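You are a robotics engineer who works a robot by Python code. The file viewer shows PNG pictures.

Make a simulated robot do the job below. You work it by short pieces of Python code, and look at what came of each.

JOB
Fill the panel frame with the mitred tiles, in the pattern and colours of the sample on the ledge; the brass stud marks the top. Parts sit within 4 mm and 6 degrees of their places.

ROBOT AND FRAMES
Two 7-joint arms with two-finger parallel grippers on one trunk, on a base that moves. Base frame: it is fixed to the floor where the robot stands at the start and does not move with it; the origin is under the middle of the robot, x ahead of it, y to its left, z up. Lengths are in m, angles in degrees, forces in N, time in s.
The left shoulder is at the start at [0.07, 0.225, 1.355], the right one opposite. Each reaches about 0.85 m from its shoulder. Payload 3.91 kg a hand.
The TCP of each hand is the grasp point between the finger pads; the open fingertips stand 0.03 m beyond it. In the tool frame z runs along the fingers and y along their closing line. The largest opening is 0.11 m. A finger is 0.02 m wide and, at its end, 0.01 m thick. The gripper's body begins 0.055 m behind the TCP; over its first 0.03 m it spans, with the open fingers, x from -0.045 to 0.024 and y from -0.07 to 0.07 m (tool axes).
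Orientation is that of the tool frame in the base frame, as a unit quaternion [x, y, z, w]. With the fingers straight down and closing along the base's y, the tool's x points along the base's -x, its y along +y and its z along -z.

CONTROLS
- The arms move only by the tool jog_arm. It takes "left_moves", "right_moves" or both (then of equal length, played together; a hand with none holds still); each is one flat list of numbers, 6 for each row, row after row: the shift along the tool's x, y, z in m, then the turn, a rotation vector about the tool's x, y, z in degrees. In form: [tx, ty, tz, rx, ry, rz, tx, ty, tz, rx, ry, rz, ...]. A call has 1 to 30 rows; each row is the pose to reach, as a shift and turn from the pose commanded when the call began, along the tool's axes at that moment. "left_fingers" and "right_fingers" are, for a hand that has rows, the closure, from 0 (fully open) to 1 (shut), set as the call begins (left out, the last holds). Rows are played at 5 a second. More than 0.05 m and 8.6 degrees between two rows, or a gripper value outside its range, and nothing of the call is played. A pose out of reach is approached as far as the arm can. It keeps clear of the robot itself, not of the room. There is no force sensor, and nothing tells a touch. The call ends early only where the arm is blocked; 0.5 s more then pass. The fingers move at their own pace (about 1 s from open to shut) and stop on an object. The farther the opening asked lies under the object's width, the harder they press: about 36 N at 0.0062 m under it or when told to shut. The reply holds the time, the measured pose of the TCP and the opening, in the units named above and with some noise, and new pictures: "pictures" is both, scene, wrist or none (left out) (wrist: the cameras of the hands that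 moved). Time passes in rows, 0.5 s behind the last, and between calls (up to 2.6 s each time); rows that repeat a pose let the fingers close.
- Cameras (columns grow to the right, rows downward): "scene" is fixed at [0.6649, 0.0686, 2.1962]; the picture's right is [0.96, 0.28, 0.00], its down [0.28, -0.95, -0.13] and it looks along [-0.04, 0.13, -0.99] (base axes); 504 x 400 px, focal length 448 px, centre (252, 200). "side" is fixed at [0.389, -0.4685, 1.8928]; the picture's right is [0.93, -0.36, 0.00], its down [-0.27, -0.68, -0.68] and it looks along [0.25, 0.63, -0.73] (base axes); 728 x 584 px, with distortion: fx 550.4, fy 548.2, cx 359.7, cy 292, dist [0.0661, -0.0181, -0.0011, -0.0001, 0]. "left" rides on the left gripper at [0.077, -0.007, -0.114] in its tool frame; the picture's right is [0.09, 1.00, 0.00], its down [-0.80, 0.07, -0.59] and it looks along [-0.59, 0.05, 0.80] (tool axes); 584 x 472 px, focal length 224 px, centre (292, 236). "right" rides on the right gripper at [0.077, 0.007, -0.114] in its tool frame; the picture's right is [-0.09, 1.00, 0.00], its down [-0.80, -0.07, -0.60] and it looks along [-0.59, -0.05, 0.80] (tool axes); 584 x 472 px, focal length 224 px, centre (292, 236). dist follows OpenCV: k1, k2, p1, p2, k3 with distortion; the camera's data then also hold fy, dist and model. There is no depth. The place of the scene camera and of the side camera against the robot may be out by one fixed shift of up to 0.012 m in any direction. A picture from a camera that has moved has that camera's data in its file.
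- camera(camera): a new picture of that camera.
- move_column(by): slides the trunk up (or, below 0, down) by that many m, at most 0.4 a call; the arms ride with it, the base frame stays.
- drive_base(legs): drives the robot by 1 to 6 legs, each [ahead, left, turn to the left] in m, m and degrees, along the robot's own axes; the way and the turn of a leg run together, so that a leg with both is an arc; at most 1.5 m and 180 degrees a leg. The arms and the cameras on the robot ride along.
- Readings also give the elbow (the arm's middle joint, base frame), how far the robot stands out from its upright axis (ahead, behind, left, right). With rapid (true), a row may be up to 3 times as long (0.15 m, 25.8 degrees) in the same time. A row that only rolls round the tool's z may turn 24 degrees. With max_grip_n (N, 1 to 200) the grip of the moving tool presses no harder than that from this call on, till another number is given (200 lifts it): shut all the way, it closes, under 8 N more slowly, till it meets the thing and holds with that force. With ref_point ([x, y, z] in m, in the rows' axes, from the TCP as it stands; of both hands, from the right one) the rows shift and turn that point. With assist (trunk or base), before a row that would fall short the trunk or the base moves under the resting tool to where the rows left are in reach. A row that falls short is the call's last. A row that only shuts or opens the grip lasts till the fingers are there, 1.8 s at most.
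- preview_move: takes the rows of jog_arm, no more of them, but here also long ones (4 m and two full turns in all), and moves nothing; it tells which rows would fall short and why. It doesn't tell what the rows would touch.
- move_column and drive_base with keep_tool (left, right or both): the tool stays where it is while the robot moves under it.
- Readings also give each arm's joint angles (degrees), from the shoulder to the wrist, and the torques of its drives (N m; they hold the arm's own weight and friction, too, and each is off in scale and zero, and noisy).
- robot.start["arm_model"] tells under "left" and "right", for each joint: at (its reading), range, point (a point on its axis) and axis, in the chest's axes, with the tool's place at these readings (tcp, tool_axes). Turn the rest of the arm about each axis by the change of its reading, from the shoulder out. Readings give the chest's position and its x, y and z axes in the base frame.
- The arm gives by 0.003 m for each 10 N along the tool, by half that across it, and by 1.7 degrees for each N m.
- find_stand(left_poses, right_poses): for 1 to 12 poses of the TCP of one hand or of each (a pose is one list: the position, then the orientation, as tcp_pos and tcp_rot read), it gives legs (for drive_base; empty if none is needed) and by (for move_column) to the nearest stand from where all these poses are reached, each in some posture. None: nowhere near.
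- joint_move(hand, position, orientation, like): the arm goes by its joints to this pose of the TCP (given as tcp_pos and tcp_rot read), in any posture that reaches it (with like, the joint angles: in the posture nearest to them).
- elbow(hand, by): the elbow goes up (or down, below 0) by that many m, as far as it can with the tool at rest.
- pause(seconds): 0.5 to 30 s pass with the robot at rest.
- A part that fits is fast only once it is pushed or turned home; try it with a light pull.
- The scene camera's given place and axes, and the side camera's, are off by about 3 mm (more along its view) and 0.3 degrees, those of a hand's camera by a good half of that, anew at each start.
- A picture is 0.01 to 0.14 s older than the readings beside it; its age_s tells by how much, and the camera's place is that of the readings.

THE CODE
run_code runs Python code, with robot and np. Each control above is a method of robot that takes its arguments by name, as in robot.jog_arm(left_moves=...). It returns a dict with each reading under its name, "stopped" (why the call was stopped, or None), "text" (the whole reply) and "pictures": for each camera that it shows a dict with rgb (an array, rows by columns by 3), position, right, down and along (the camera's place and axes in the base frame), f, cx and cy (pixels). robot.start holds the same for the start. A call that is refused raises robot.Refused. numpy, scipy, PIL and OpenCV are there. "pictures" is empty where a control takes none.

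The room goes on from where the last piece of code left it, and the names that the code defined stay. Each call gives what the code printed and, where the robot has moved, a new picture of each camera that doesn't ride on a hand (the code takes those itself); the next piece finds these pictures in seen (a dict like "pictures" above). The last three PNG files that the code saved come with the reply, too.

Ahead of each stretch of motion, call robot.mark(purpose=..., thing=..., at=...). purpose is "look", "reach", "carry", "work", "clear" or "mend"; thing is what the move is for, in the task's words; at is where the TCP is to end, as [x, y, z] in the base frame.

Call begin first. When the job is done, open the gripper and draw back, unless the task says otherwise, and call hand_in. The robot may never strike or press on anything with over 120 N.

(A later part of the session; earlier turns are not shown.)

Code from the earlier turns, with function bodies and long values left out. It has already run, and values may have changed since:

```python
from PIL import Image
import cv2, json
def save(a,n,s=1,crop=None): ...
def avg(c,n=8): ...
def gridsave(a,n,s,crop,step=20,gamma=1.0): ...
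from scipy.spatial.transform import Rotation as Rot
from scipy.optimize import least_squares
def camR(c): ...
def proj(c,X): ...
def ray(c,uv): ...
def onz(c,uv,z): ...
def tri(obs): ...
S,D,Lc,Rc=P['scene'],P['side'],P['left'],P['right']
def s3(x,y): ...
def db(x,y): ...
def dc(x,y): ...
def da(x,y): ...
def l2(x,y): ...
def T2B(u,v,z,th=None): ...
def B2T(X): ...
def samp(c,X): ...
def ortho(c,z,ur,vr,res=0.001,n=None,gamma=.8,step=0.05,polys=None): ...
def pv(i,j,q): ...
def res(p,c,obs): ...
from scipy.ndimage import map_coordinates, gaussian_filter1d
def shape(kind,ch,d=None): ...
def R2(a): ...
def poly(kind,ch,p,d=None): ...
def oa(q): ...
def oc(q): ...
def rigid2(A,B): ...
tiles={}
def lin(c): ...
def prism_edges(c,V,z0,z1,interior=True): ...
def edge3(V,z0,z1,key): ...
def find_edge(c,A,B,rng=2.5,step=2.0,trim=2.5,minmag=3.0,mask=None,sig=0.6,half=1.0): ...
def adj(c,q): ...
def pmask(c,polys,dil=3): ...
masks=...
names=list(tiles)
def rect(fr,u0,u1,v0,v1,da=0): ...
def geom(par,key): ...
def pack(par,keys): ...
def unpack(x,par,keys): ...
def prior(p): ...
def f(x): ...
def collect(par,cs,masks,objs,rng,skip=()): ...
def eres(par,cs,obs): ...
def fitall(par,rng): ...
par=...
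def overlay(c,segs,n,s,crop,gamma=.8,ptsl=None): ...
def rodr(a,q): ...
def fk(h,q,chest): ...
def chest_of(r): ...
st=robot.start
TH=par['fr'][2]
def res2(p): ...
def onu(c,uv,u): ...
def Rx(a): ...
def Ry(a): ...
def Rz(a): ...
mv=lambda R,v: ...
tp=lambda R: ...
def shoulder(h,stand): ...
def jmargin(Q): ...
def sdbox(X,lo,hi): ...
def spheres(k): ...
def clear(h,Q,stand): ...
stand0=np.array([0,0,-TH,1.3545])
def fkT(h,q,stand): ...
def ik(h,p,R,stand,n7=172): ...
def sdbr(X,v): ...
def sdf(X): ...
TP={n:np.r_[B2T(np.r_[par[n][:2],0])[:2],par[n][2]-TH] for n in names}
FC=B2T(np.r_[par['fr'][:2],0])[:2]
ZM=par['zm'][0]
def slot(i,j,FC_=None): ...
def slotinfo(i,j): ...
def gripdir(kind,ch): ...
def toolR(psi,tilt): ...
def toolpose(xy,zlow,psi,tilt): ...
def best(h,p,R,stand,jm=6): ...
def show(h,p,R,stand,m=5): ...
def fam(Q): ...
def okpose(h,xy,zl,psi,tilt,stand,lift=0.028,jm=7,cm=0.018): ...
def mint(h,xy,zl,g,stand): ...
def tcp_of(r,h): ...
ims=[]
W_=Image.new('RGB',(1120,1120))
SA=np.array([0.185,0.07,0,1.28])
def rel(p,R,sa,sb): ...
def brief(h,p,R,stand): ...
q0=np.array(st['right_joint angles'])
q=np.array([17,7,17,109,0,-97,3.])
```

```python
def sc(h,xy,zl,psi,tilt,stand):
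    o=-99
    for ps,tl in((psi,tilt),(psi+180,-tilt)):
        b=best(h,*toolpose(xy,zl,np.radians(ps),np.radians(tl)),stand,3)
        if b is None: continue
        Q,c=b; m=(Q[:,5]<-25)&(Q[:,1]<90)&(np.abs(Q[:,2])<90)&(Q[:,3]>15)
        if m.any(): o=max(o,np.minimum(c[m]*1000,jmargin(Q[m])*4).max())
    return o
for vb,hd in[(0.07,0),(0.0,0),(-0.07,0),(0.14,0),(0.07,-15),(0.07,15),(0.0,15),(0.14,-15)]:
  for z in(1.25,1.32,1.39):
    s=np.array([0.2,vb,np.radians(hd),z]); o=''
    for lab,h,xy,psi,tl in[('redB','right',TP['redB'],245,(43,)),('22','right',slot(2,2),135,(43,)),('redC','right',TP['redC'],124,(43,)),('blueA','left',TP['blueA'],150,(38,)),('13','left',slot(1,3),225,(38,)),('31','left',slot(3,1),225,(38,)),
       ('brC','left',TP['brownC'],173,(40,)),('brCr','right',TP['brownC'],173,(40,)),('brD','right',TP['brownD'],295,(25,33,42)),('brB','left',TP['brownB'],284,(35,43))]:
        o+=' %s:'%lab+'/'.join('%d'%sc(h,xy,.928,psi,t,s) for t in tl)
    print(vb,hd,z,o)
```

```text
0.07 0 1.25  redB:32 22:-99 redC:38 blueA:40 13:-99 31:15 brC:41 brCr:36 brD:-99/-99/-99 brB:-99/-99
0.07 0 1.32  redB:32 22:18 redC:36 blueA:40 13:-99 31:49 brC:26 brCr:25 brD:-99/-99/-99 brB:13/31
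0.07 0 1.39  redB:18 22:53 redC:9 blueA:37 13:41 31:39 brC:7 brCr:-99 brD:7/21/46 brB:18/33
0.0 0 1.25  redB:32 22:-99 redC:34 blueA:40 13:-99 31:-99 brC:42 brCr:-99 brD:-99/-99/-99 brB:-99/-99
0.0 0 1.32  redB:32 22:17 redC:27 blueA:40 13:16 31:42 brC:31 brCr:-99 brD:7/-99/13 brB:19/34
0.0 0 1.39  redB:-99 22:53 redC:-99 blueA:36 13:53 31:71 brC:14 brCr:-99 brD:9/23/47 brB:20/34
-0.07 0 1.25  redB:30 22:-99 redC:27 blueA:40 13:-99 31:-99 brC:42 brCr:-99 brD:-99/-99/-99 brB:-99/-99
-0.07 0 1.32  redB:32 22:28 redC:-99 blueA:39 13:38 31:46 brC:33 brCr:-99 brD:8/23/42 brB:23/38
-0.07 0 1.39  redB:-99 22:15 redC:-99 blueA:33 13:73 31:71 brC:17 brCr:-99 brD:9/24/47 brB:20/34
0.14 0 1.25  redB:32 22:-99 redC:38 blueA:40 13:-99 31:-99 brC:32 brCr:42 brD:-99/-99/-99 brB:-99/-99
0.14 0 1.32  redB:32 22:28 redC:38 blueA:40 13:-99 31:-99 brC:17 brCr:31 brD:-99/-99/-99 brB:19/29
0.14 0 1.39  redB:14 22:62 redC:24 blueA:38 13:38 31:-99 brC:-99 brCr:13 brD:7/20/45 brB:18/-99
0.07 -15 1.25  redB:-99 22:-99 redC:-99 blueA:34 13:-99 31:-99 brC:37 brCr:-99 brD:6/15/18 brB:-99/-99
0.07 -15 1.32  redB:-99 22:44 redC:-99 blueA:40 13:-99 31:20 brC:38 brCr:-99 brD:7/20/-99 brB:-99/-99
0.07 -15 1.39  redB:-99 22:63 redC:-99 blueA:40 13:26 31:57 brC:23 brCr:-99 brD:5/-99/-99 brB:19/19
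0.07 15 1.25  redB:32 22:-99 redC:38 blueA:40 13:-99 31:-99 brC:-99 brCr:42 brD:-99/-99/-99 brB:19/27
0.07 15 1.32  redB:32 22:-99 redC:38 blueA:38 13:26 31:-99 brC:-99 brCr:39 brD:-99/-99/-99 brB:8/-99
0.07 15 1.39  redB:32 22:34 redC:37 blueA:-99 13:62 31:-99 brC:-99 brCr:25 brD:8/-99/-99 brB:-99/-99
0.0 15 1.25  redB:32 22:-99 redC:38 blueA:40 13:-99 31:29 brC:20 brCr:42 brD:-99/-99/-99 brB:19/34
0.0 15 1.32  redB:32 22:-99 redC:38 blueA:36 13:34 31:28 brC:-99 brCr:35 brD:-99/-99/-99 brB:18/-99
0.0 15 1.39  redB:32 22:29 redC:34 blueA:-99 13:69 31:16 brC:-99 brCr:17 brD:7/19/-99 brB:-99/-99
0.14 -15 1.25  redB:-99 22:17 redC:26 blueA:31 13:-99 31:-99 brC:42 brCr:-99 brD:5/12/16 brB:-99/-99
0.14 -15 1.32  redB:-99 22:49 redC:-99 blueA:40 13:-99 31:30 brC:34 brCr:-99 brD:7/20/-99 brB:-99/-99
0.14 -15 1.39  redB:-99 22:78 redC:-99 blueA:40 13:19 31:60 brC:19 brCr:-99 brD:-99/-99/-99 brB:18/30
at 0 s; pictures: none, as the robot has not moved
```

```python
SA=np.array([0.198,0.07,0,1.31]); RTB=Rz(TH); stand0=np.array([0,0,-TH,1.3545])
LOG=[]
def pick_like(h,p,R,stand):
    Q,c=best(h,p,R,stand,5); Q=Q[(fam(Q)==0)&(Q[:,1]<90)]; return Q[np.argmin(np.abs(Q[:,4]))]
ready={'right':(np.array([0.76,-0.31,1.04]),toolR(np.radians(159),np.radians(30))),'left':(np.array([0.68,0.36,1.04]),toolR(np.radians(170),np.radians(35)))}
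def jm(h):
    p,R=ready[h]; q=pick_like(h,p,R,SA); p0,R0=rel(p,R,SA,stand0); pb=RTB@p0; Rb=RTB@R0
    print(h,np.round(q),pb)
    robot.mark(purpose='reach',thing='grey end tile' if h=='right' else 'brown end tile',at=pb.tolist())
    try:
        r=robot.joint_move(hand=h,position=pb.tolist(),orientation=Rot.from_matrix(Rb).as_quat().tolist(),like=q.tolist()); print(r['text']); print(Rot.from_matrix(Rb).as_quat()); LOG.append(r); return r
    except robot.Refused as e: print('refused',e)
r=jm('right')
```

```text
right [ 15.   7.  15. 106.   1. -93.   5.] [ 0.562  -0.38    1.0845]
t: 6.0
left_tcp_pos: [0.4899, 0.4044, 1.1667]
left_tcp_rot: [0.0, 1.0, -0.001, 0.0]
left_grip_width: 0.11
left_joint angles: [-35.7, 130.9, 23.2, 94.2, -67.0, 30.6, 121.5]
left_joint torques: [14.07, 8.41, 7.12, -4.43, -0.15, -0.23, 0.07]
left_elbow: [0.1991, 0.4452, 1.5118]
right_tcp_pos: [0.562, -0.3791, 1.0838]
right_tcp_rot: [0.178, 0.949, -0.047, 0.255]
right_grip_width: 0.1101
right_joint angles: [14.9, 7.5, 13.8, 106.5, 4.3, -92.7, 2.7]
right_joint torques: [10.45, 2.97, 0.6, 7.42, 0.06, 0.42, -0.1]
right_elbow: [0.164, -0.2723, 1.0717]
trunk travel left (down, up): [-0.85, 0.09]
robot x, y, heading: [0.0001, -0.0021, 0.2]
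stands out: [0.607, 0.265, 0.525, 0.449]
chest position: [0.0057, 0.0016, 1.3547]
chest axes: [[1.0, 0.0, -0.0038], [0.0, 1.0, -0.0007], [0.0038, 0.0007, 1.0]]
[ 0.176   0.9498 -0.0472  0.2545]
at 6 s; pictures: scene, side
```

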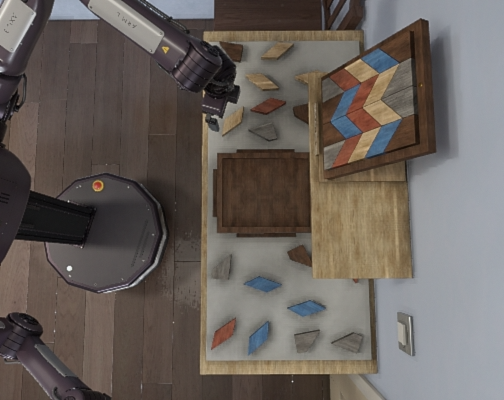

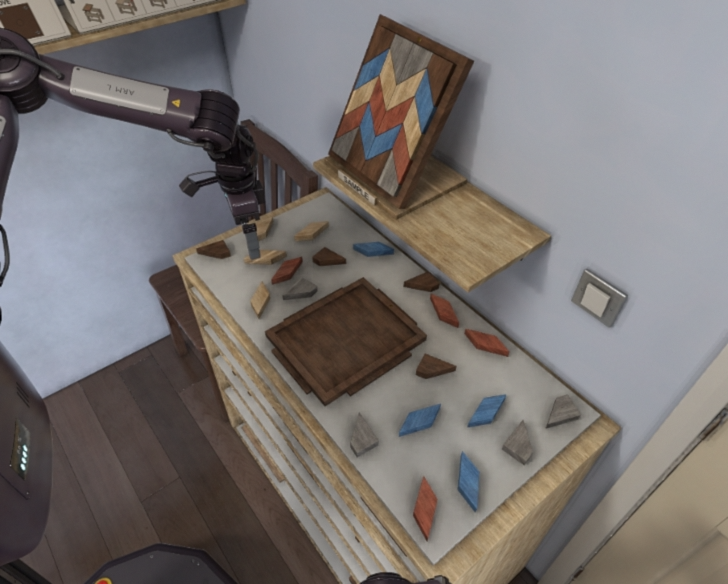

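```python
VIEWS=[]
def shot(h,r,n=6,tag=''):
    ims=[]
    for i in range(n):
        p=robot.camera(camera=h)['pictures'][h]; ims.append(p['rgb'].astype(np.float32))
    p=dict(p); p['rgb']=np.mean(ims,0); p['hand']=h; p['tcp']=tcp_of(r,h); p['open']=r[h+'_grip_width']; p['tag']=tag; VIEWS.append(p)
    pp,R=p['tcp']; return p
for h,c in(('left',Lc),('right',Rc)):
    c['hand']=h;c['tcp']=tcp_of(st,h);c['open']=.11;c['tag']='start';VIEWS.append(c)
for h in('left','right'):
    c=shot(h,r); pp,R=c['tcp']; print(h,R.T@(c['position']-pp),(camR(c)@R).ravel())
save(c['rgb'],'a.png',2)
r=jm('left'); c=shot('left',r); pp,R=c['tcp']; print(R.T@(c['position']-pp),(camR(c)@R).ravel()); save(c['rgb'],'b.png',2)
```

```text
left [ 0.0767 -0.0056 -0.1128] [ 0.086   0.9963  0.0013 -0.802   0.07   -0.5932 -0.5911  0.05    0.8051]
right [ 0.0752  0.0064 -0.1153] [-0.0877  0.9961  0.0012 -0.802  -0.0699 -0.5933 -0.5909 -0.053   0.805 ]
left [  3. -17.  19. 127.  14. -94. -47.] [0.482  0.29   1.0845]
refused it found no way there; nothing moved
Traceback (most recent call last):
  File "code20", line 14, in <module>
    r=jm('left'); c=shot('left',r); pp,R=c['tcp']; print(R.T@(c['position']-pp),(camR(c)@R).ravel()); save(c['rgb'],'b.png',2)
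                    ~~~~^^^^^^^^^^
  File "code20", line 7, in shot
    p=dict(p); p['rgb']=np.mean(ims,0); p['hand']=h; p['tcp']=tcp_of(r,h); p['open']=r[h+'_grip_width']; p['tag']=tag; VIEWS.append(p)
                                                              ~~~~~~^^^^^
  File "code15", line 2, in tcp_of
    def tcp_of(r,h): return np.array(r[h+'_tcp_pos']),Rot.from_quat(r[h+'_tcp_rot']).as_matrix()
                                     ~^^^^^^^^^^^^^^
TypeError: 'NoneType' object is not subscriptable
at 6 s; pictures: scene, side, a.png
```

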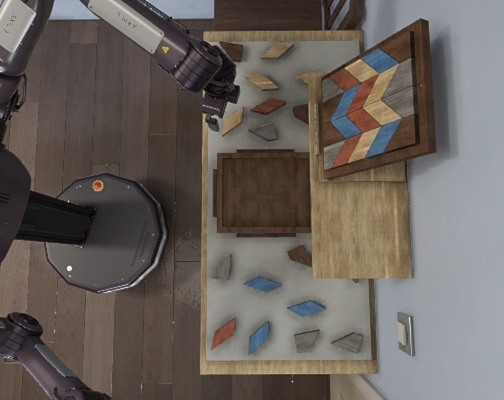

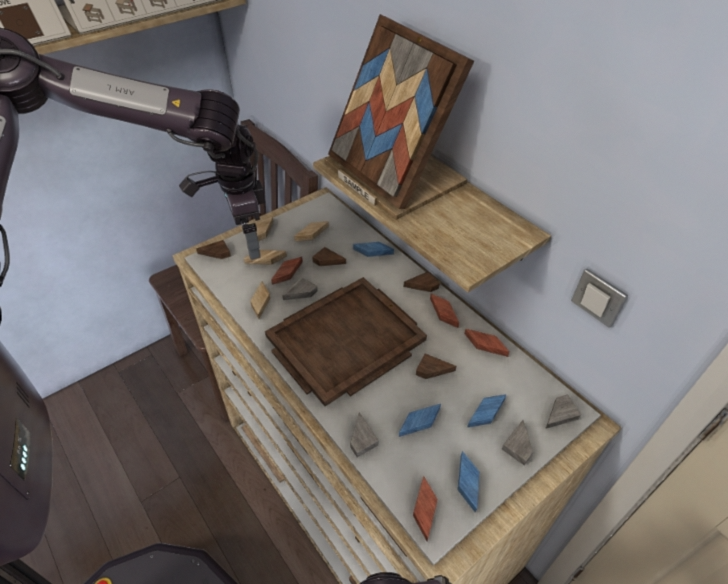

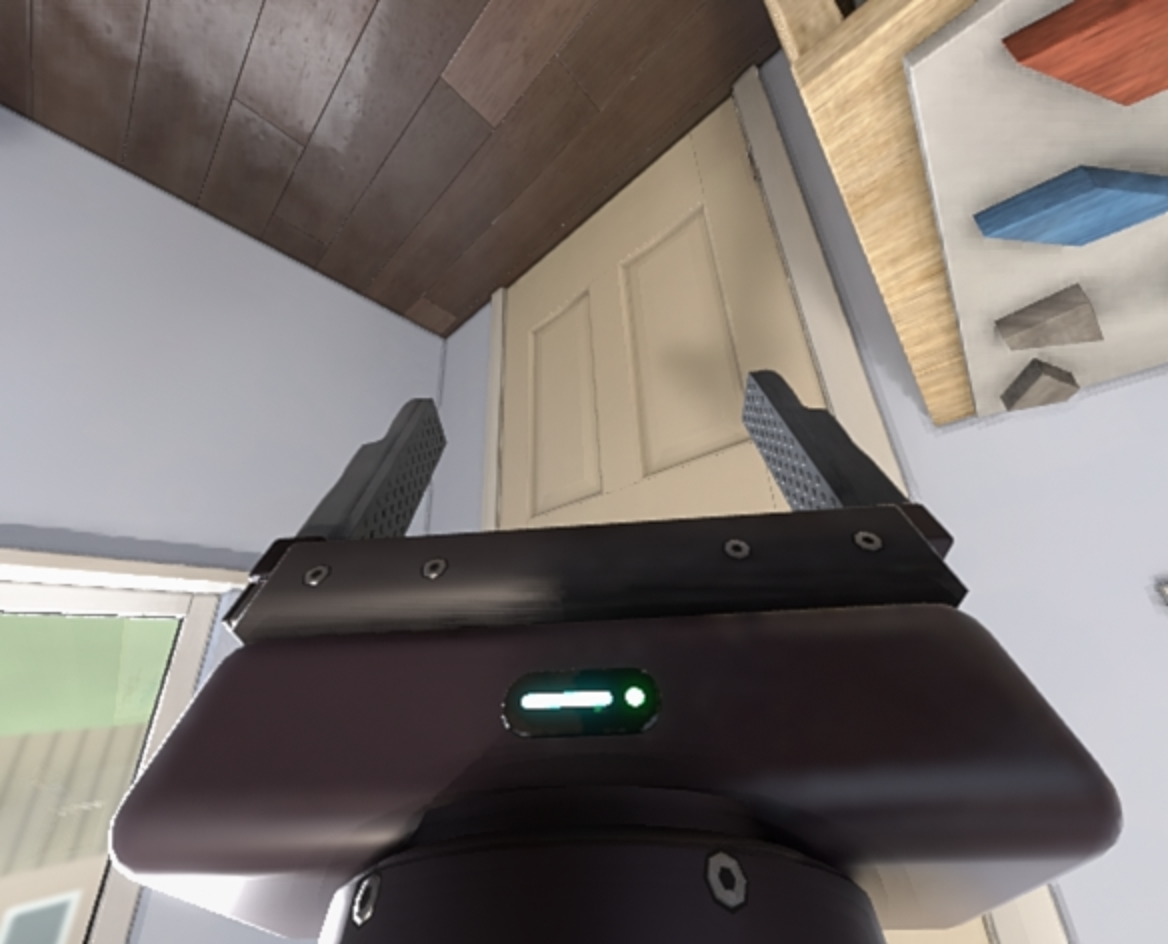

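```python
print([ (v['hand'],v['position'],v['tcp'][0]) for v in VIEWS])
h='left'
for p,psi,tilt in[((0.68,0.36,1.04),170,35),((0.70,0.38,1.04),185,30),((0.66,0.34,1.05),190,30)]:
    R=toolR(np.radians(psi),np.radians(tilt)); p=np.array(p); Q,c=best(h,p,R,SA,5); Q=Q[(fam(Q)==0)&(Q[:,1]<90)]; o=np.argsort(Q[:,4]); print(p,psi)
    for q in Q[o[np.linspace(0,len(o)-1,7).astype(int)]]:
        q0=np.array(st[h+'_joint angles']); path=q0+np.linspace(0,1,50)[:,None]*(q-q0); k=fkT(h,path,stand0)
        a,b=k['p'][0],k['p'][-1]; t=np.clip((k['p']-a)@(b-a)/((b-a)@(b-a)),0,1); dev=np.linalg.norm(k['p']-a-t[:,None]*(b-a),axis=1).max()
        print('  ',np.round(q).astype(int),'E',np.round(fkT(h,q,SA)['E'],2),'dev %.2f zmin %.2f zend %.2f umax %.2f clr %.2f'%(dev,k['p'][:,2].min(),b[2],k['p'][:,0].max(),clear(h,path,stand0).min()))
```

```text
[('left', array([0.4129, 0.3995, 1.2793]), array([0.4915, 0.4055, 1.167 ])), ('right', array([ 0.2931, -0.0554,  1.2323]), array([ 0.3704, -0.0622,  1.1166])), ('left', array([0.4132, 0.399 , 1.2795]), array([0.4899, 0.4044, 1.1667])), ('right', array([ 0.4498, -0.3288,  1.1459]), array([ 0.562 , -0.3791,  1.0838]))]
[0.68 0.36 1.04] 170
   [  3 -17  19 127  14 -94 -47] E [0.31 0.21 1.02] dev 0.10 zmin 1.08 zend 1.08 umax 0.68 clr 0.12
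   [  3 -15  16 127  22 -95 -51] E [0.3  0.22 1.02] dev 0.11 zmin 1.08 zend 1.08 umax 0.68 clr 0.11
   [  3 -11  12 127  33 -95 -58] E [0.3  0.24 1.02] dev 0.12 zmin 1.08 zend 1.08 umax 0.69 clr 0.11
   [  3  -8  10 126  41 -96 -62] E [0.31 0.26 1.01] dev 0.12 zmin 1.08 zend 1.08 umax 0.70 clr 0.10
   [  3  -4   6 125  53 -97 -68] E [0.31 0.28 1.01] dev 0.14 zmin 1.08 zend 1.08 umax 0.71 clr 0.10
   [  4   0   3 124  61 -99 -72] E [0.31 0.3  1.01] dev 0.15 zmin 1.08 zend 1.08 umax 0.71 clr 0.09
   [   6    7   -1  123   75 -102  -79] E [0.32 0.33 1.02] dev 0.16 zmin 1.08 zend 1.08 umax 0.72 clr 0.09
[0.7  0.38 1.04] 185
   [ 15 -18  35 119 -54 -99  20] E [0.36 0.21 1.04] dev 0.11 zmin 1.08 zend 1.08 umax 0.64 clr 0.15
   [ 10 -13  27 121 -36 -97   9] E [0.34 0.23 1.02] dev 0.11 zmin 1.08 zend 1.08 umax 0.65 clr 0.14
   [  6  -8  20 122 -14 -96  -3] E [0.32 0.26 1.02] dev 0.11 zmin 1.08 zend 1.08 umax 0.67 clr 0.13
   [  4  -2  12 122   8 -96 -16] E [0.31 0.29 1.01] dev 0.12 zmin 1.08 zend 1.08 umax 0.68 clr 0.12
   [  4   4   5 121  30 -97 -28] E [0.31 0.32 1.01] dev 0.13 zmin 1.08 zend 1.08 umax 0.70 clr 0.10
   [  6  11  -2 120  52 -99 -41] E [0.32 0.35 1.02] dev 0.15 zmin 1.08 zend 1.08 umax 0.72 clr 0.09
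   [  11   22  -12  117   77 -104  -53] E [0.34 0.4  1.04] dev 0.18 zmin 1.08 zend 1.08 umax 0.74 clr 0.09
[0.66 0.34 1.05] 190
   [   4  -18   24  130  -52 -101   30] E [0.31 0.21 1.02] dev 0.10 zmin 1.07 zend 1.09 umax 0.61 clr 0.15
   [  0 -10  17 131 -33 -99  22] E [0.29 0.25 1.01] dev 0.10 zmin 1.07 zend 1.09 umax 0.62 clr 0.15
   [ -4  -1   8 132 -11 -98  12] E [0.27 0.29 1.01] dev 0.10 zmin 1.08 zend 1.09 umax 0.63 clr 0.14
   [ -4   6   2 132   7 -98   3] E [0.27 0.32 1.01] dev 0.10 zmin 1.09 zend 1.09 umax 0.65 clr 0.14
   [ -3  15  -5 131  29 -99  -7] E [0.28 0.37 1.02] dev 0.10 zmin 1.09 zend 1.09 umax 0.67 clr 0.12
   [   0   23  -13  130   47 -101  -16] E [0.29 0.41 1.03] dev 0.10 zmin 1.09 zend 1.09 umax 0.68 clr 0.11
   [   8   36  -26  128   74 -106  -26] E [0.33 0.46 1.07] dev 0.13 zmin 1.09 zend 1.09 umax 0.71 clr 0.09
at 6 s; pictures: none, as the robot has not moved
```

```python
h='left'; p=np.array([0.70,0.38,1.04]); R=toolR(np.radians(187),np.radians(30)); ready[h]=(p,R)
p0,R0=rel(p,R,SA,stand0); pb=RTB@p0; Rb=RTB@R0
robot.mark(purpose='reach',thing='brown end tile',at=pb.tolist())
r=robot.joint_move(hand=h,position=pb.tolist(),orientation=Rot.from_matrix(Rb).as_quat().tolist(),like=[4,8,2,121,30,-97,-24]); print(r['text']); LOG.append(r)
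c=shot('left',r); pp,R=c['tcp']; print(pb,Rot.from_matrix(Rb).as_quat(),R.T@(c['position']-pp),Rb.T@(c['position']-pb)); save(c['rgb'],'b.png',2)
```

```text
Traceback (most recent call last):
  File "code22", line 5, in <module>
    r=robot.joint_move(hand=h,position=pb.tolist(),orientation=Rot.from_matrix(Rb).as_quat().tolist(),like=[4,8,2,121,30,-97,-24]); print(r['text']); LOG.append(r)
Refused: it found no way there; nothing moved
at 6 s; pictures: scene, side
```

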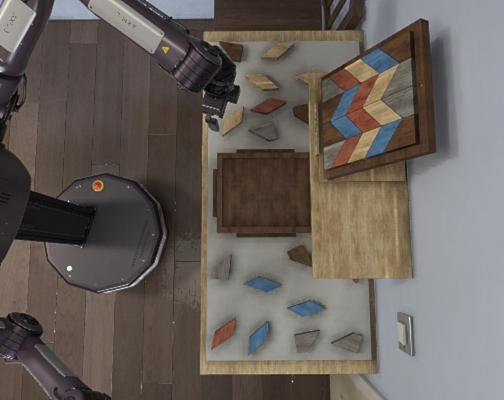

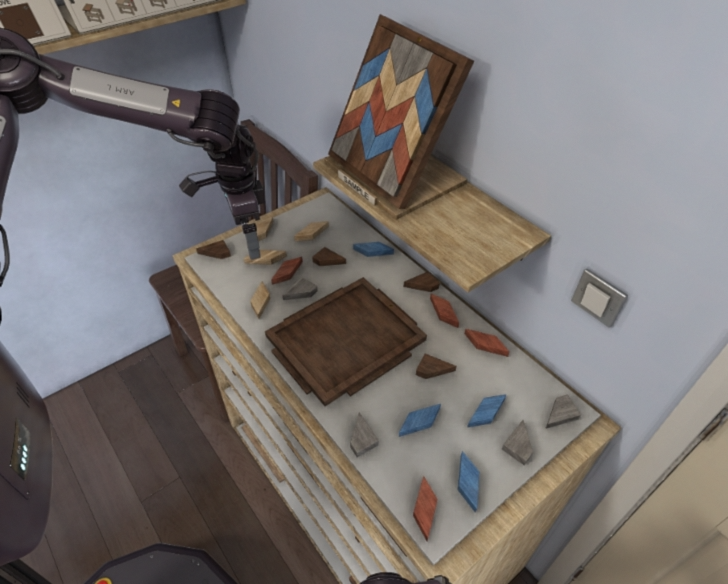

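```python
h='left'; done=False
for p,psi,tilt,q5 in[((0.72,0.45,1.05),195,30,0),((0.72,0.45,1.05),195,30,-30),((0.70,0.45,1.02),200,35,0),((0.70,0.45,1.08),200,40,0),((0.72,0.45,1.02),170,30,30),((0.70,0.48,1.02),215,30,0)]:
    p=np.array(p); R=toolR(np.radians(psi),np.radians(tilt)); Q,c=best(h,p,R,SA,5); Q=Q[(fam(Q)==0)&(Q[:,1]<90)]; q=Q[np.argmin(np.abs(Q[:,4]-q5))]
    q0=np.array(st[h+'_joint angles']); path=q0+np.linspace(0,1,50)[:,None]*(q-q0); k=fkT(h,path,stand0)
    p0,R0=rel(p,R,SA,stand0); pb=RTB@p0; Rb=RTB@R0
    print(p,psi,np.round(q),p0,'zmin',k['p'][:,2].min(),'clr',clear(h,path,stand0).min())
    robot.mark(purpose='reach',thing='brown end tile',at=pb.tolist())
    try:
        r=robot.joint_move(hand=h,position=pb.tolist(),orientation=Rot.from_matrix(Rb).as_quat().tolist(),like=q.tolist()); done=True; ready[h]=(p,R); break
    except robot.Refused as e: print(e)
if done:
    print(r['text']); LOG.append(r); c=shot('left',r); pp,R=c['tcp']; print(pb,Rot.from_matrix(Rb).as_quat(),R.T@(c['position']-pp),Rb.T@(c['position']-pb)); save(c['rgb'],'b.png',2)
```

```text
[0.72 0.45 1.05] 195 [ 11.   1.  21. 115.   1. -96.  -7.] [0.6089 0.2146 1.0945] zmin 1.0945160846034268 clr 0.11530095159336323
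it found no way there; nothing moved
[0.72 0.45 1.05] 195 [ 15.  -5.  31. 114. -29. -97.  12.] [0.6089 0.2146 1.0945] zmin 1.0945240904982576 clr 0.13291619667082358
it found no way there; nothing moved
[0.7  0.45 1.02] 200 [  1.   0.  20. 119.  -1. -85.   1.] [0.5898 0.2204 1.0645] zmin 1.0645106151877979 clr 0.12020939993235402
t: 11.4
left_tcp_pos: [0.5027, 0.3797, 1.0638]
left_tcp_rot: [-0.167, 0.939, 0.053, 0.295]
left_grip_width: 0.11
left_joint angles: [1.4, 0.2, 21.8, 119.2, -8.4, -85.5, 6.8]
left_joint torques: [8.52, 3.72, 0.81, 8.02, -0.15, 0.27, 0.02]
left_elbow: [0.0943, 0.2378, 1.0559]
right_tcp_pos: [0.5619, -0.3809, 1.0841]
right_tcp_rot: [0.177, 0.949, -0.046, 0.255]
right_grip_width: 0.1101
right_joint angles: [14.9, 7.4, 13.9, 106.3, 4.3, -92.7, 2.6]
right_joint torques: [10.94, 3.55, 0.58, 7.77, 0.05, 0.49, -0.1]
right_elbow: [0.164, -0.2723, 1.0717]
trunk travel left (down, up): [-0.85, 0.09]
robot x, y, heading: [0.0001, -0.0021, 0.2]
stands out: [0.607, 0.265, 0.45, 0.45]
chest position: [0.0043, -0.0, 1.3548]
chest axes: [[1.0, 0.0, -0.0033], [0.0, 1.0, 0.0001], [0.0033, -0.0001, 1.0]]
[0.502  0.38   1.0645] [-0.1656  0.9392  0.0522  0.2961] [ 0.0779 -0.0067 -0.1145] [ 0.0776 -0.0077 -0.1137]
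at 11 s; pictures: scene, side, b.png
```

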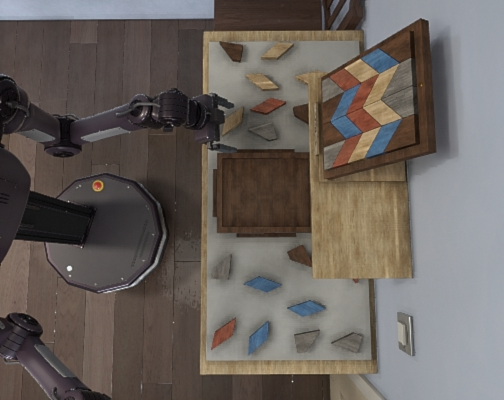

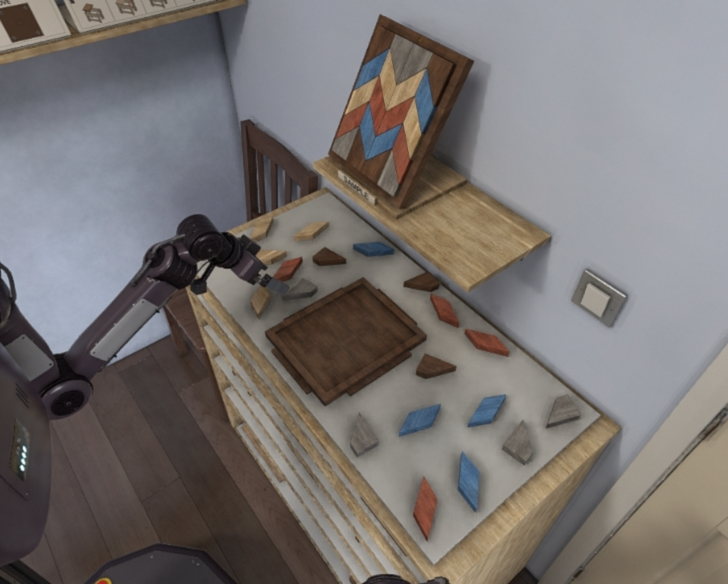

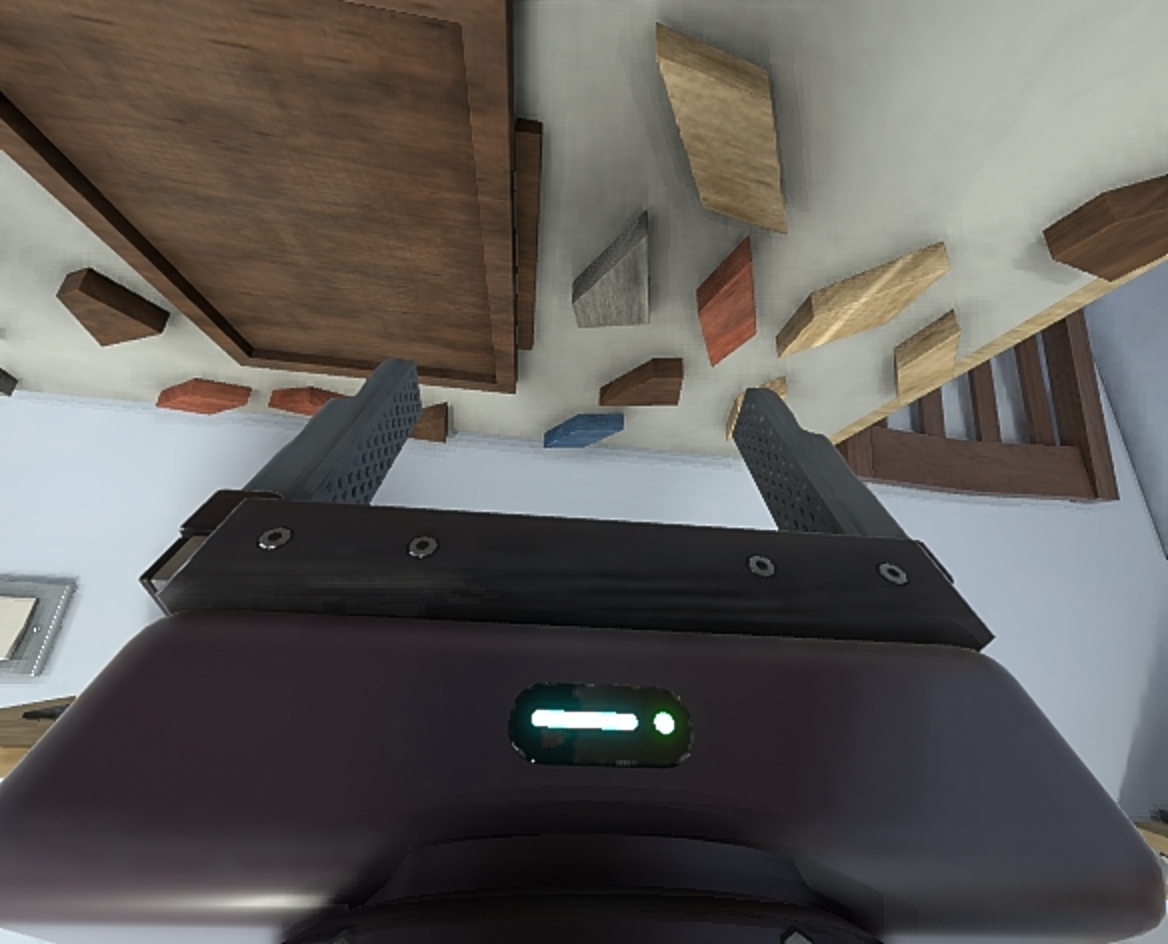

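```python
gridsave(c['rgb'],'a.png',8,(0,320,80,420),gamma=.6)
S1=avg('scene',4); D1=avg('side',4)
tgt=T2B(SA[0],SA[1],0); print(tgt,np.degrees(TH))
robot.mark(purpose='reach',thing='grey end tile',at=T2B(0.76,-0.31,1.04).tolist())
r=robot.drive_base(legs=[[float(tgt[0]),float(tgt[1]),float(np.degrees(TH))]]); print(r['text']); LOG.append(r)
print(B2T(r['left_tcp_pos']),B2T(r['right_tcp_pos']),B2T(r['chest position']))
for h in('left','right'): c=shot(h,r,tag='drive'); save(c['rgb'],h+'.png',2)
```

```text
scene noise 0.6041115133515472
side noise 0.6031476704303417
[0.1697 0.1238 0.    ] 16.63819261671225
t: 13.7
left_tcp_pos: [0.5238, 0.6477, 1.0631]
left_tcp_rot: [-0.297, 0.907, 0.094, 0.285]
left_grip_width: 0.11
left_joint angles: [1.4, 0.1, 21.8, 119.3, -8.4, -85.5, 6.7]
left_joint torques: [8.51, 3.72, 0.87, 8.12, -0.16, 0.24, 0.0]
left_elbow: [0.174, 0.3929, 1.0548]
right_tcp_pos: [0.7917, -0.0672, 1.0846]
right_tcp_rot: [0.043, 0.965, -0.011, 0.258]
right_grip_width: 0.1101
right_joint angles: [14.9, 7.5, 13.8, 106.4, 4.3, -92.7, 2.6]
right_joint torques: [10.74, 2.93, 0.34, 6.92, 0.11, 0.47, -0.17]
right_elbow: [0.3783, -0.068, 1.0751]
trunk travel left (down, up): [-0.85, 0.09]
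robot x, y, heading: [0.1449, 0.1424, 16.2]
stands out: [0.607, 0.265, 0.451, 0.45]
chest position: [0.1518, 0.1453, 1.3546]
chest axes: [[0.9609, 0.2769, -0.0035], [-0.2769, 0.9609, -0.0003], [0.0033, 0.0013, 1.0]]
[0.6873 0.4706 1.0631] [ 0.7393 -0.2911  1.0846] [0.187  0.0958 1.3546]
at 14 s; pictures: scene, side, a.png, left.png, right.png
```

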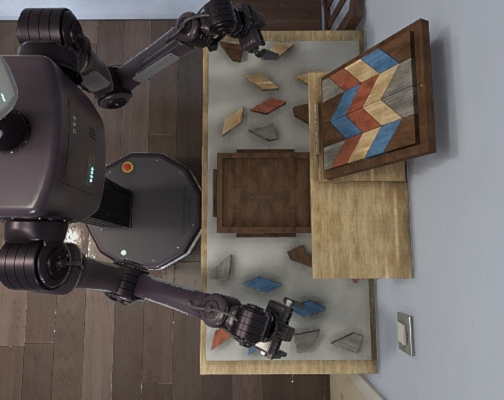

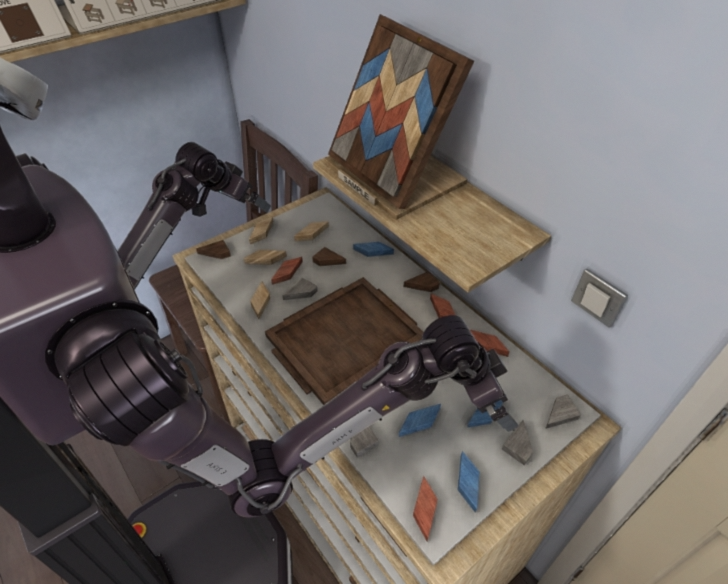

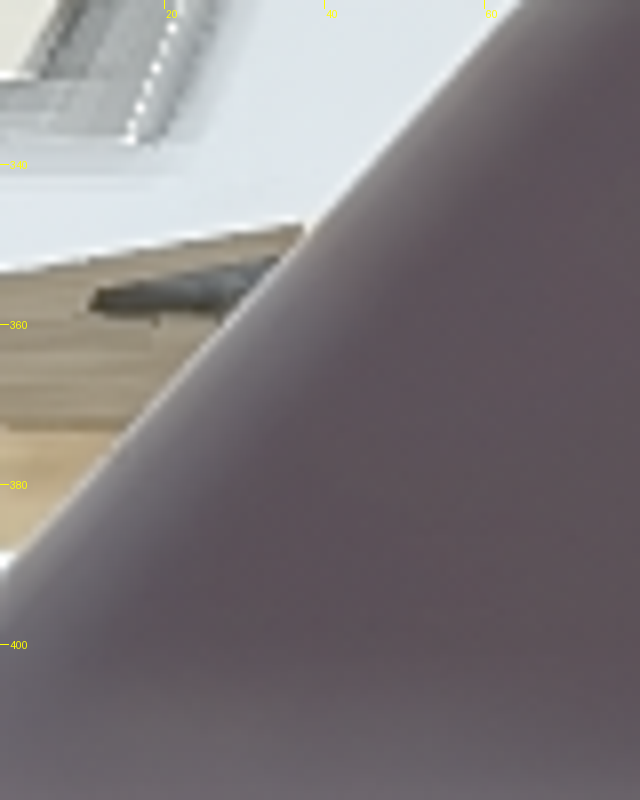

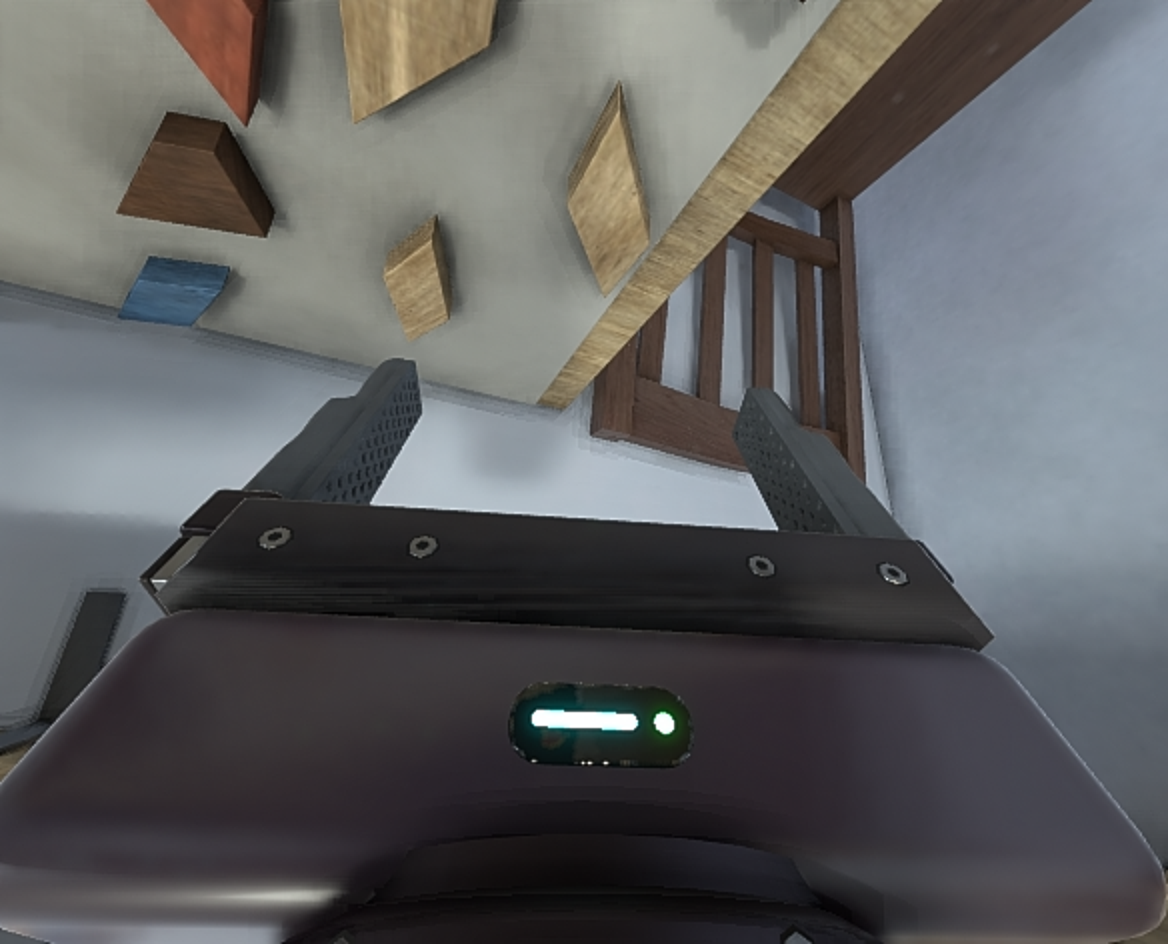

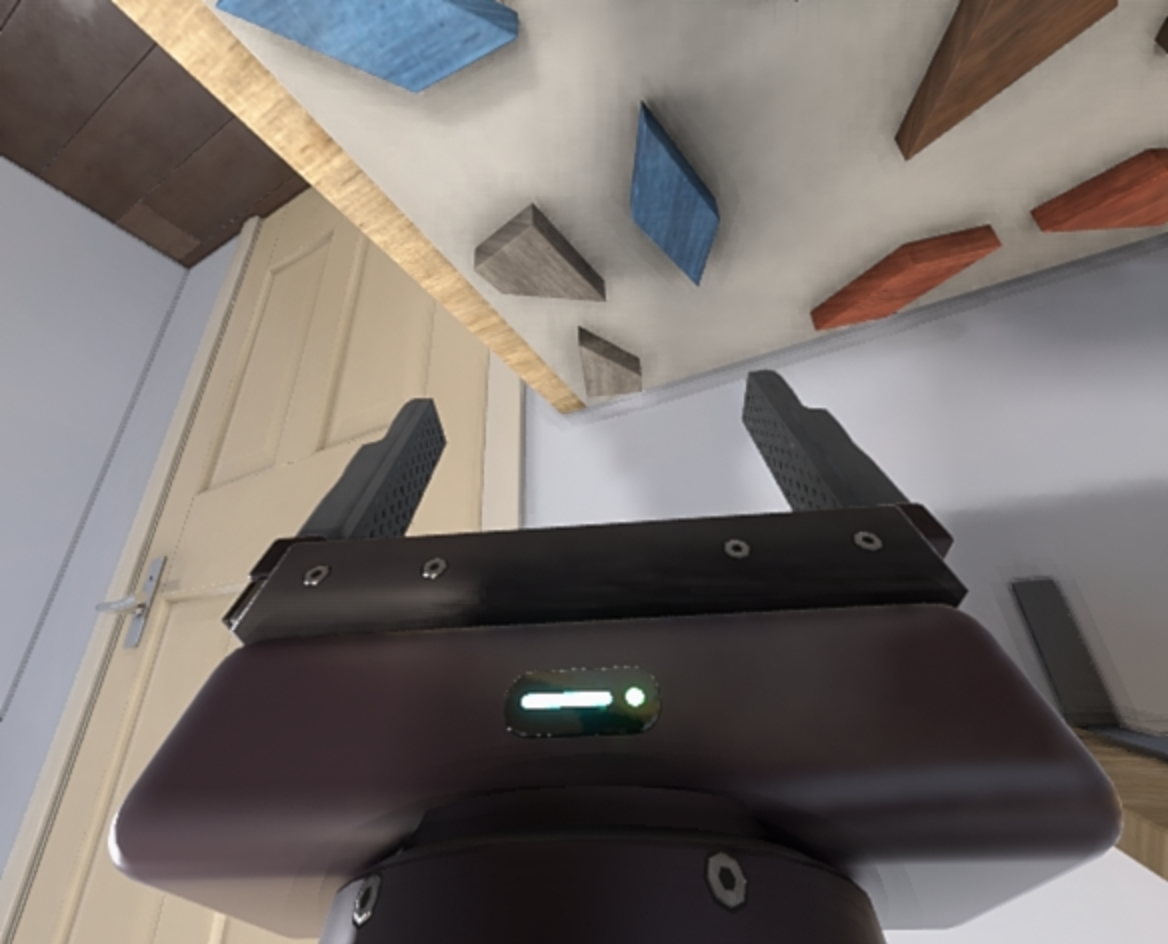

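```python
def toT(c):
    d=dict(c); d['position']=B2T(c['position']); R=camR(c)@RTB; d['right'],d['down'],d['along']=R; d['R']=R; return d
def camR(c):
    if 'R' in c: return c['R']
    R=np.array([c['right'],c['down'],c['along']],float); U,_,Vt=np.linalg.svd(R); return U@Vt
def rv(v):
    a=np.linalg.norm(v); return np.eye(3) if a<1e-12 else rodr(np.asarray(v)/a,a)
def adjc(c,q):
    "correction in the camera's own axes"
    R=camR(c); d=dict(c); d['position']=c['position']+R.T@q[:3]; R=rv(q[3:6]).T@R; d['R']=R; d['right'],d['down'],d['along']=R; return d
MNT={}
def est_mount():
    for h,sg in(('left',1),('right',-1)):
        ts=[];Rs=[]
        for v in VIEWS:
            p,R=v['tcp']; t=R.T@(v['position']-p); M=camR(v)@R
            if v['hand']!=h: t=t*[1,-1,1]; M=np.diag([-1,1,1])@M@np.diag([1,-1,1])
            ts.append(t);Rs.append(M)
        U,_,Vt=np.linalg.svd(np.mean(Rs,0)); MNT[h]=(np.mean(ts,0),U@Vt)
    return np.array(ts)
print(est_mount(),[v['hand'] for v in VIEWS],MNT['left'])
def toolT(c):
    "tool pose (table frame) from a picture's camera data"
    t,M=MNT[c['hand']]; R=camR(c).T@M; return c['position']-R@t,R
# ---- scene model: every object has pose (u,v,yaw,z,tx,ty)
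PR={'dim':np.array([.0486,.0481,.0486,.0243,.02]),'fr':np.r_[FC,0,.2511,.2011,.0154,.9213,.910],'zm':np.array([ZM]),'mat':par['mat'].copy(),
    'left':np.zeros(6),'right':np.zeros(6),'scene':np.zeros(6),'side':np.zeros(6),'bias':np.zeros(4)}
for n in names: PR[n]=np.r_[TP[n],0,0,0]
BASE={n:'mat' for n in names}
OBJ=names+['fin','fout','mat']; OI={o:i for i,o in enumerate(OBJ)}
def tileV(n,p,dim,z0):
    V=shape(tiles[n]['kind'],tiles[n]['ch'],dict(zip('whsat',dim))); X=np.r_[np.c_[V,np.full(4,-dim[4]/2)],np.c_[V,np.full(4,dim[4]/2)]]
    R=rv([p[4],p[5],0])@Rz(p[2]); return X@R.T+[p[0],p[1],z0+p[3]+dim[4]/2]
def z0of(P_,n): return P_['zm'][0] if BASE[n]=='mat' else P_['fr'][7]
def verts(P_,only=None,V0=None):
    V=np.zeros((len(OBJ),8,3)) if V0 is None else V0.copy(); f=P_['fr']
    def bx(r,z0,z1): return np.r_[np.c_[r,np.full(4,z0)],np.c_[r,np.full(4,z1)]]
    for n in (names if only is None else [o for o in only if o in tiles]): V[OI[n]]=tileV(n,P_[n],P_['dim'],z0of(P_,n))
    if only is None or 'fr' in only:
        V[20]=bx(rect(f,-f[3]/2,f[3]/2,-f[4]/2,f[4]/2),f[7],f[6]); V[21]=bx(rect(f,-f[3]/2-f[5],f[3]/2+f[5],-f[4]/2-f[5],f[4]/2+f[5]),P_['zm'][0],f[6]); V[22]=bx(rect(f,*P_['mat']),P_['zm'][0]-.002,P_['zm'][0])
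    return V
def planes(X):
    N=[np.cross(X[(i+1)%4]-X[i],X[i+4]-X[i]) for i in range(4)]; up=np.cross(X[5]-X[4],X[7]-X[4]); N=np.array(N+[up,-up]); N/=np.linalg.norm(N,axis=1)[:,None]
    return N,(N*X[[0,1,2,3,4,0]]).sum(1)
def boxV(lo,hi): return np.array([[lo[0],lo[1],lo[2]],[hi[0],lo[1],lo[2]],[hi[0],hi[1],lo[2]],[lo[0],hi[1],lo[2]],[lo[0],lo[1],hi[2]],[hi[0],lo[1],hi[2]],[hi[0],hi[1],hi[2]],[lo[0],hi[1],hi[2]]],float)
def occluders(V):
    oc={n:planes(V[OI[n]]) for n in names}
    for i in range(4):
        j=(i+1)%4; X=np.array([V[21][i],V[21][j],V[20][j],V[20][i],V[21][i+4],V[21][j+4],V[20][j+4],V[20][i+4]]); X[2:4,2]=X[0,2]; oc['rim%d'%i]=planes(X)
    oc['ledge']=planes(boxV((.78,-.168,1.188),(1.0,.308,1.21))); oc['sample']=planes(boxV((.80,.04,1.2),(1.0,.29,1.48)))
    ks=list(oc); return ks,np.array([oc[k][0] for k in ks]),np.array([oc[k][1] for k in ks])
def hidden(C,X,oc,own,grow=0.0005):
    ks,N,dd=oc; m=np.array([not k.startswith(own) for k in ks]); N=N[m];dd=dd[m]+grow
    a=(N@C-dd)[None]; b=np.einsum('kfi,ni->nkf',N,X-C)
    with np.errstate(divide='ignore',invalid='ignore'): t=-a/b
    t0=np.where(b<0,t,-1e9).max(2); t1=np.where(b>0,t,1e9).min(2); L=np.linalg.norm(X-C,axis=1)[:,None]
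    return ((t0<t1)&(t0<1-0.0025/L)&(t1>0)).any(1)
BODY={'left':[l2(*q) for q in[(0,800),(140,580),(180,525),(215,488),(280,492),(920,540),(960,585),(1000,640),(1168,880),(1168,944),(0,944)]],
      'right':[l2(*q) for q in[(110,850),(220,620),(270,538),(410,535),(915,500),(955,545),(970,600),(1125,810),(1100,944),(150,944)]]}
FADJ={'left':np.zeros(6),'right':np.zeros(6)}
def fingercam(h):
    t,M=MNT[h]; return adjc(dict(position=t,R=M,f=224.3,cx=292.,cy=236.),FADJ[h])
def gripmask(c,dil=2):
    h=c['hand']; fc=fingercam(h); ps=[BODY[h]]; o=c['open']/2
    for s in(-1,1):
        for z0,z1,th in((-.055,.014,.019),(0,.0305,.0115)):
            X=boxV((-.0105,o-.0005,z0),(.0105,o+th,z1))*[1,s,1]; ps.append(cv2.convexHull(proj(fc,X).astype(np.float32)-.5)[:,0])
    return pmask(c,ps,dil)
# camera-to-finger fit from the fingertip corners
fo={'left':[(177+243/8,172+68/8),(177+272/8,172+277/8),(335+(872-560)/8,185+70/8),(335+(806-560)/8,185+259/8)],
    'right':[(179+299/8,181+(704-560)/8),(179+353/8,181+(888-560)/8),(335+(869-560)/8,168+(702-560)/8),(335+(850-560)/8,168+(893-560)/8)]}
FX=np.array([[.01,-.055,.03],[-.01,-.055,.03],[.01,.055,.03],[-.01,.055,.03]])
for h in fo:
    def f(q): FADJ[h]=q; return np.r_[(proj(fingercam(h),FX)-fo[h]).ravel()/.4,q[:3]/.002,q[3:]/.004]
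    rr=least_squares(f,np.zeros(6)); FADJ[h]=rr.x; print(h,rr.x,rr.fun[:8]*.4)
def detect(c,V,objs,rng,mask=None,oc=None,minmag=2.0,chunk=9,sig=0.6):
    oc=oc or occluders(V); C=c['position']; Rc_=camR(c); img=c['rgb'].astype(np.float32); H,W=img.shape[:2]; out=[]
    ds=np.arange(-rng-2.5,rng+2.51,0.125); ok=np.abs(ds)<=rng
    for o in objs:
        X8=V[OI[o]]; N,dd=planes(X8); vis=(N@C-dd)>0; E=[]
        for i in range(4):
            j=(i+1)%4
            if o=='mat': 
                if not(i==1): E.append((i+4,j+4,1))
            elif o=='fin':
                E.append((i+4,j+4,0))
                if not vis[i]: E.append((i,j,0))
            else:
                # width of the side face in the picture
                m=(X8[i]+X8[j])/2; 
                if (m-C)@Rc_[2]<.02: continue
                a,b,t_=proj(c,np.array([m,m+.02*(X8[j]-X8[i]),(X8[i+4]+X8[j+4])/2])); tg=(b-a)/np.linalg.norm(b-a); wd=abs(tg[0]*(t_-a)[1]-tg[1]*(t_-a)[0])
                if not vis[i]: E.append((i+4,j+4,1))
                else:
                    if wd>2.5: E+=[(i,j,1),(i+4,j+4,0)]
                if o!='fout' and vis[i]!=vis[i-1]: E.append((i,i+4,1))
        for ia,ib,sil in E:
            A,B=X8[ia],X8[ib]; ts=np.linspace(0,1,400); X=A+ts[:,None]*(B-A); fr=(X-C)@Rc_[2]>.03
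            if fr.sum()<5: continue
            ts=ts[fr]; p=proj(c,X[fr]); s=np.r_[0,np.cumsum(np.linalg.norm(np.diff(p,axis=0),axis=1))]
            if s[-1]<9: continue
            ts=np.interp(np.arange(2.5,min(s[-1]-2.5,4000),1.0),s,ts); X=A+ts[:,None]*(B-A); p=proj(c,X)
            g=(p[:,0]>5)&(p[:,0]<W-5)&(p[:,1]>5)&(p[:,1]<H-5)
            if o=='fout' and ia<4: g&=(ts<.17)|(ts>.83)
            if mask is not None: g[g]&=~mask[p[g,1].astype(int),p[g,0].astype(int)]
            if g.any(): g[g]&=~hidden(C,X[g],oc,'rim' if o=='fout' or(o=='fin' and ia>3) else o)
            if g.sum()<4: continue
            idx=np.where(g)[0]; runs=np.split(idx,np.where(np.diff(idx)>1)[0]+1)
            tg=proj(c,X+1e-4*(B-A))-p; tg/=np.linalg.norm(tg,axis=1)[:,None]; nr=np.c_[tg[:,1],-tg[:,0]]
            for run in runs:
                if len(run)<4: continue
                for ch in np.array_split(run,max(1,round(len(run)/(chunk if o in tiles else 2*chunk)))):
                    q=p[ch][:,None]+ds[None,:,None]*nr[ch][:,None]-.5
                    prof=cv2.remap(img,q[...,0].astype(np.float32),q[...,1].astype(np.float32),cv2.INTER_CUBIC).mean(0)
                    gv=gaussian_filter1d(prof,sig/.125,axis=0,order=1,mode='nearest')/.125; gk=np.linalg.norm(gv,axis=1)
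                    pk=np.where(ok[1:-1]&(gk[1:-1]>gk[:-2])&(gk[1:-1]>=gk[2:]))[0]+1
                    if not len(pk): continue
                    j=pk[np.argmax(gk[pk]*np.exp(-.5*(ds[pk]/rng)**2))]
                    if gk[j]<minmag: continue
                    d=ds[j]+.0625*(gk[j-1]-gk[j+1])/(gk[j-1]-2*gk[j]+gk[j+1]); k=ch[len(ch)//2]
                    sg=np.hypot(.2,3.5/gk[j])*(1 if sil else 1.3)
                    out.append((OI[o],ia,ib,ts[k],*(p[k]+d*nr[k]),*nr[k],sg,gv[j].sum()/np.sqrt(3)/gk[j],d))
    return np.array(out).reshape(-1,11)
CI={'left':0,'right':1,'scene':2,'side':3}
def resid(c,V,e,bias=0):
    o=e[:,0].astype(int); A=V[o,e[:,1].astype(int)];B=V[o,e[:,2].astype(int)]
    return ((proj(c,A+e[:,3:4]*(B-A))-e[:,4:6])*e[:,6:8]).sum(1)+bias*e[:,9]
def mkview(c,cam,mask=None):
    v=toT(c); v['cam']=cam; v['mask']=gripmask(c) if cam in('left','right') else mask; v['dq']=np.zeros(6); return v
def vcam(v,P_=None,dq=None): return adjc(v,(P_ or PR)[v['cam']]+(v['dq'] if dq is None else dq))
BV=[mkview(v,v['hand']) for v in VIEWS]+[mkview(S,'scene',masks['S']),mkview(D,'side',masks['D'])]
for k,K,c in(('scene','S',S),('side','D',D)): R=camR(c); PR[k]=np.r_[R@par[K][:3],R@par[K][3:]]
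for h in FADJ: PR[h]=FADJ[h]*0
def segsof(V,objs):
    return [(V[OI[o]][a],V[OI[o]][b]) for o in objs for a,b in[(4,5),(5,6),(6,7),(7,4)]]
V=verts(PR)
for i,nm in((4,'a.png'),(5,'b.png'),(6,'c.png')): overlay(vcam(BV[i]),segsof(V,OBJ),nm,2.2,(0,0,584,260))
```

```text
[[ 0.0784  0.0062 -0.1124]
 [ 0.0775  0.0068 -0.1155]
 [ 0.0767  0.0056 -0.1128]
 [ 0.0752  0.0064 -0.1153]
 [ 0.0779  0.0067 -0.1145]
 [ 0.0763  0.0055 -0.1147]
 [ 0.0769  0.0069 -0.1141]] ['left', 'right', 'left', 'right', 'left', 'left', 'right'] (array([ 0.077 , -0.0063, -0.1142]), array([[ 0.0871,  0.9962,  0.0003],
       [-0.801 ,  0.0702, -0.5945],
       [-0.5923,  0.0516,  0.8041]]))
left [ 0.0003  0.0005  0.008  -0.0028 -0.0001  0.0028] [ 0.0906 -0.5536  0.4447  0.4263 -0.2324 -0.6631 -0.3037  0.9082]
right [-0.0015 -0.001   0.0003  0.0001 -0.0014  0.0041] [-0.3478 -0.4714  0.5841  0.2123  0.3819 -0.6544 -0.6579  0.959 ]
at 14 s; pictures: a.png, b.png, c.png
```

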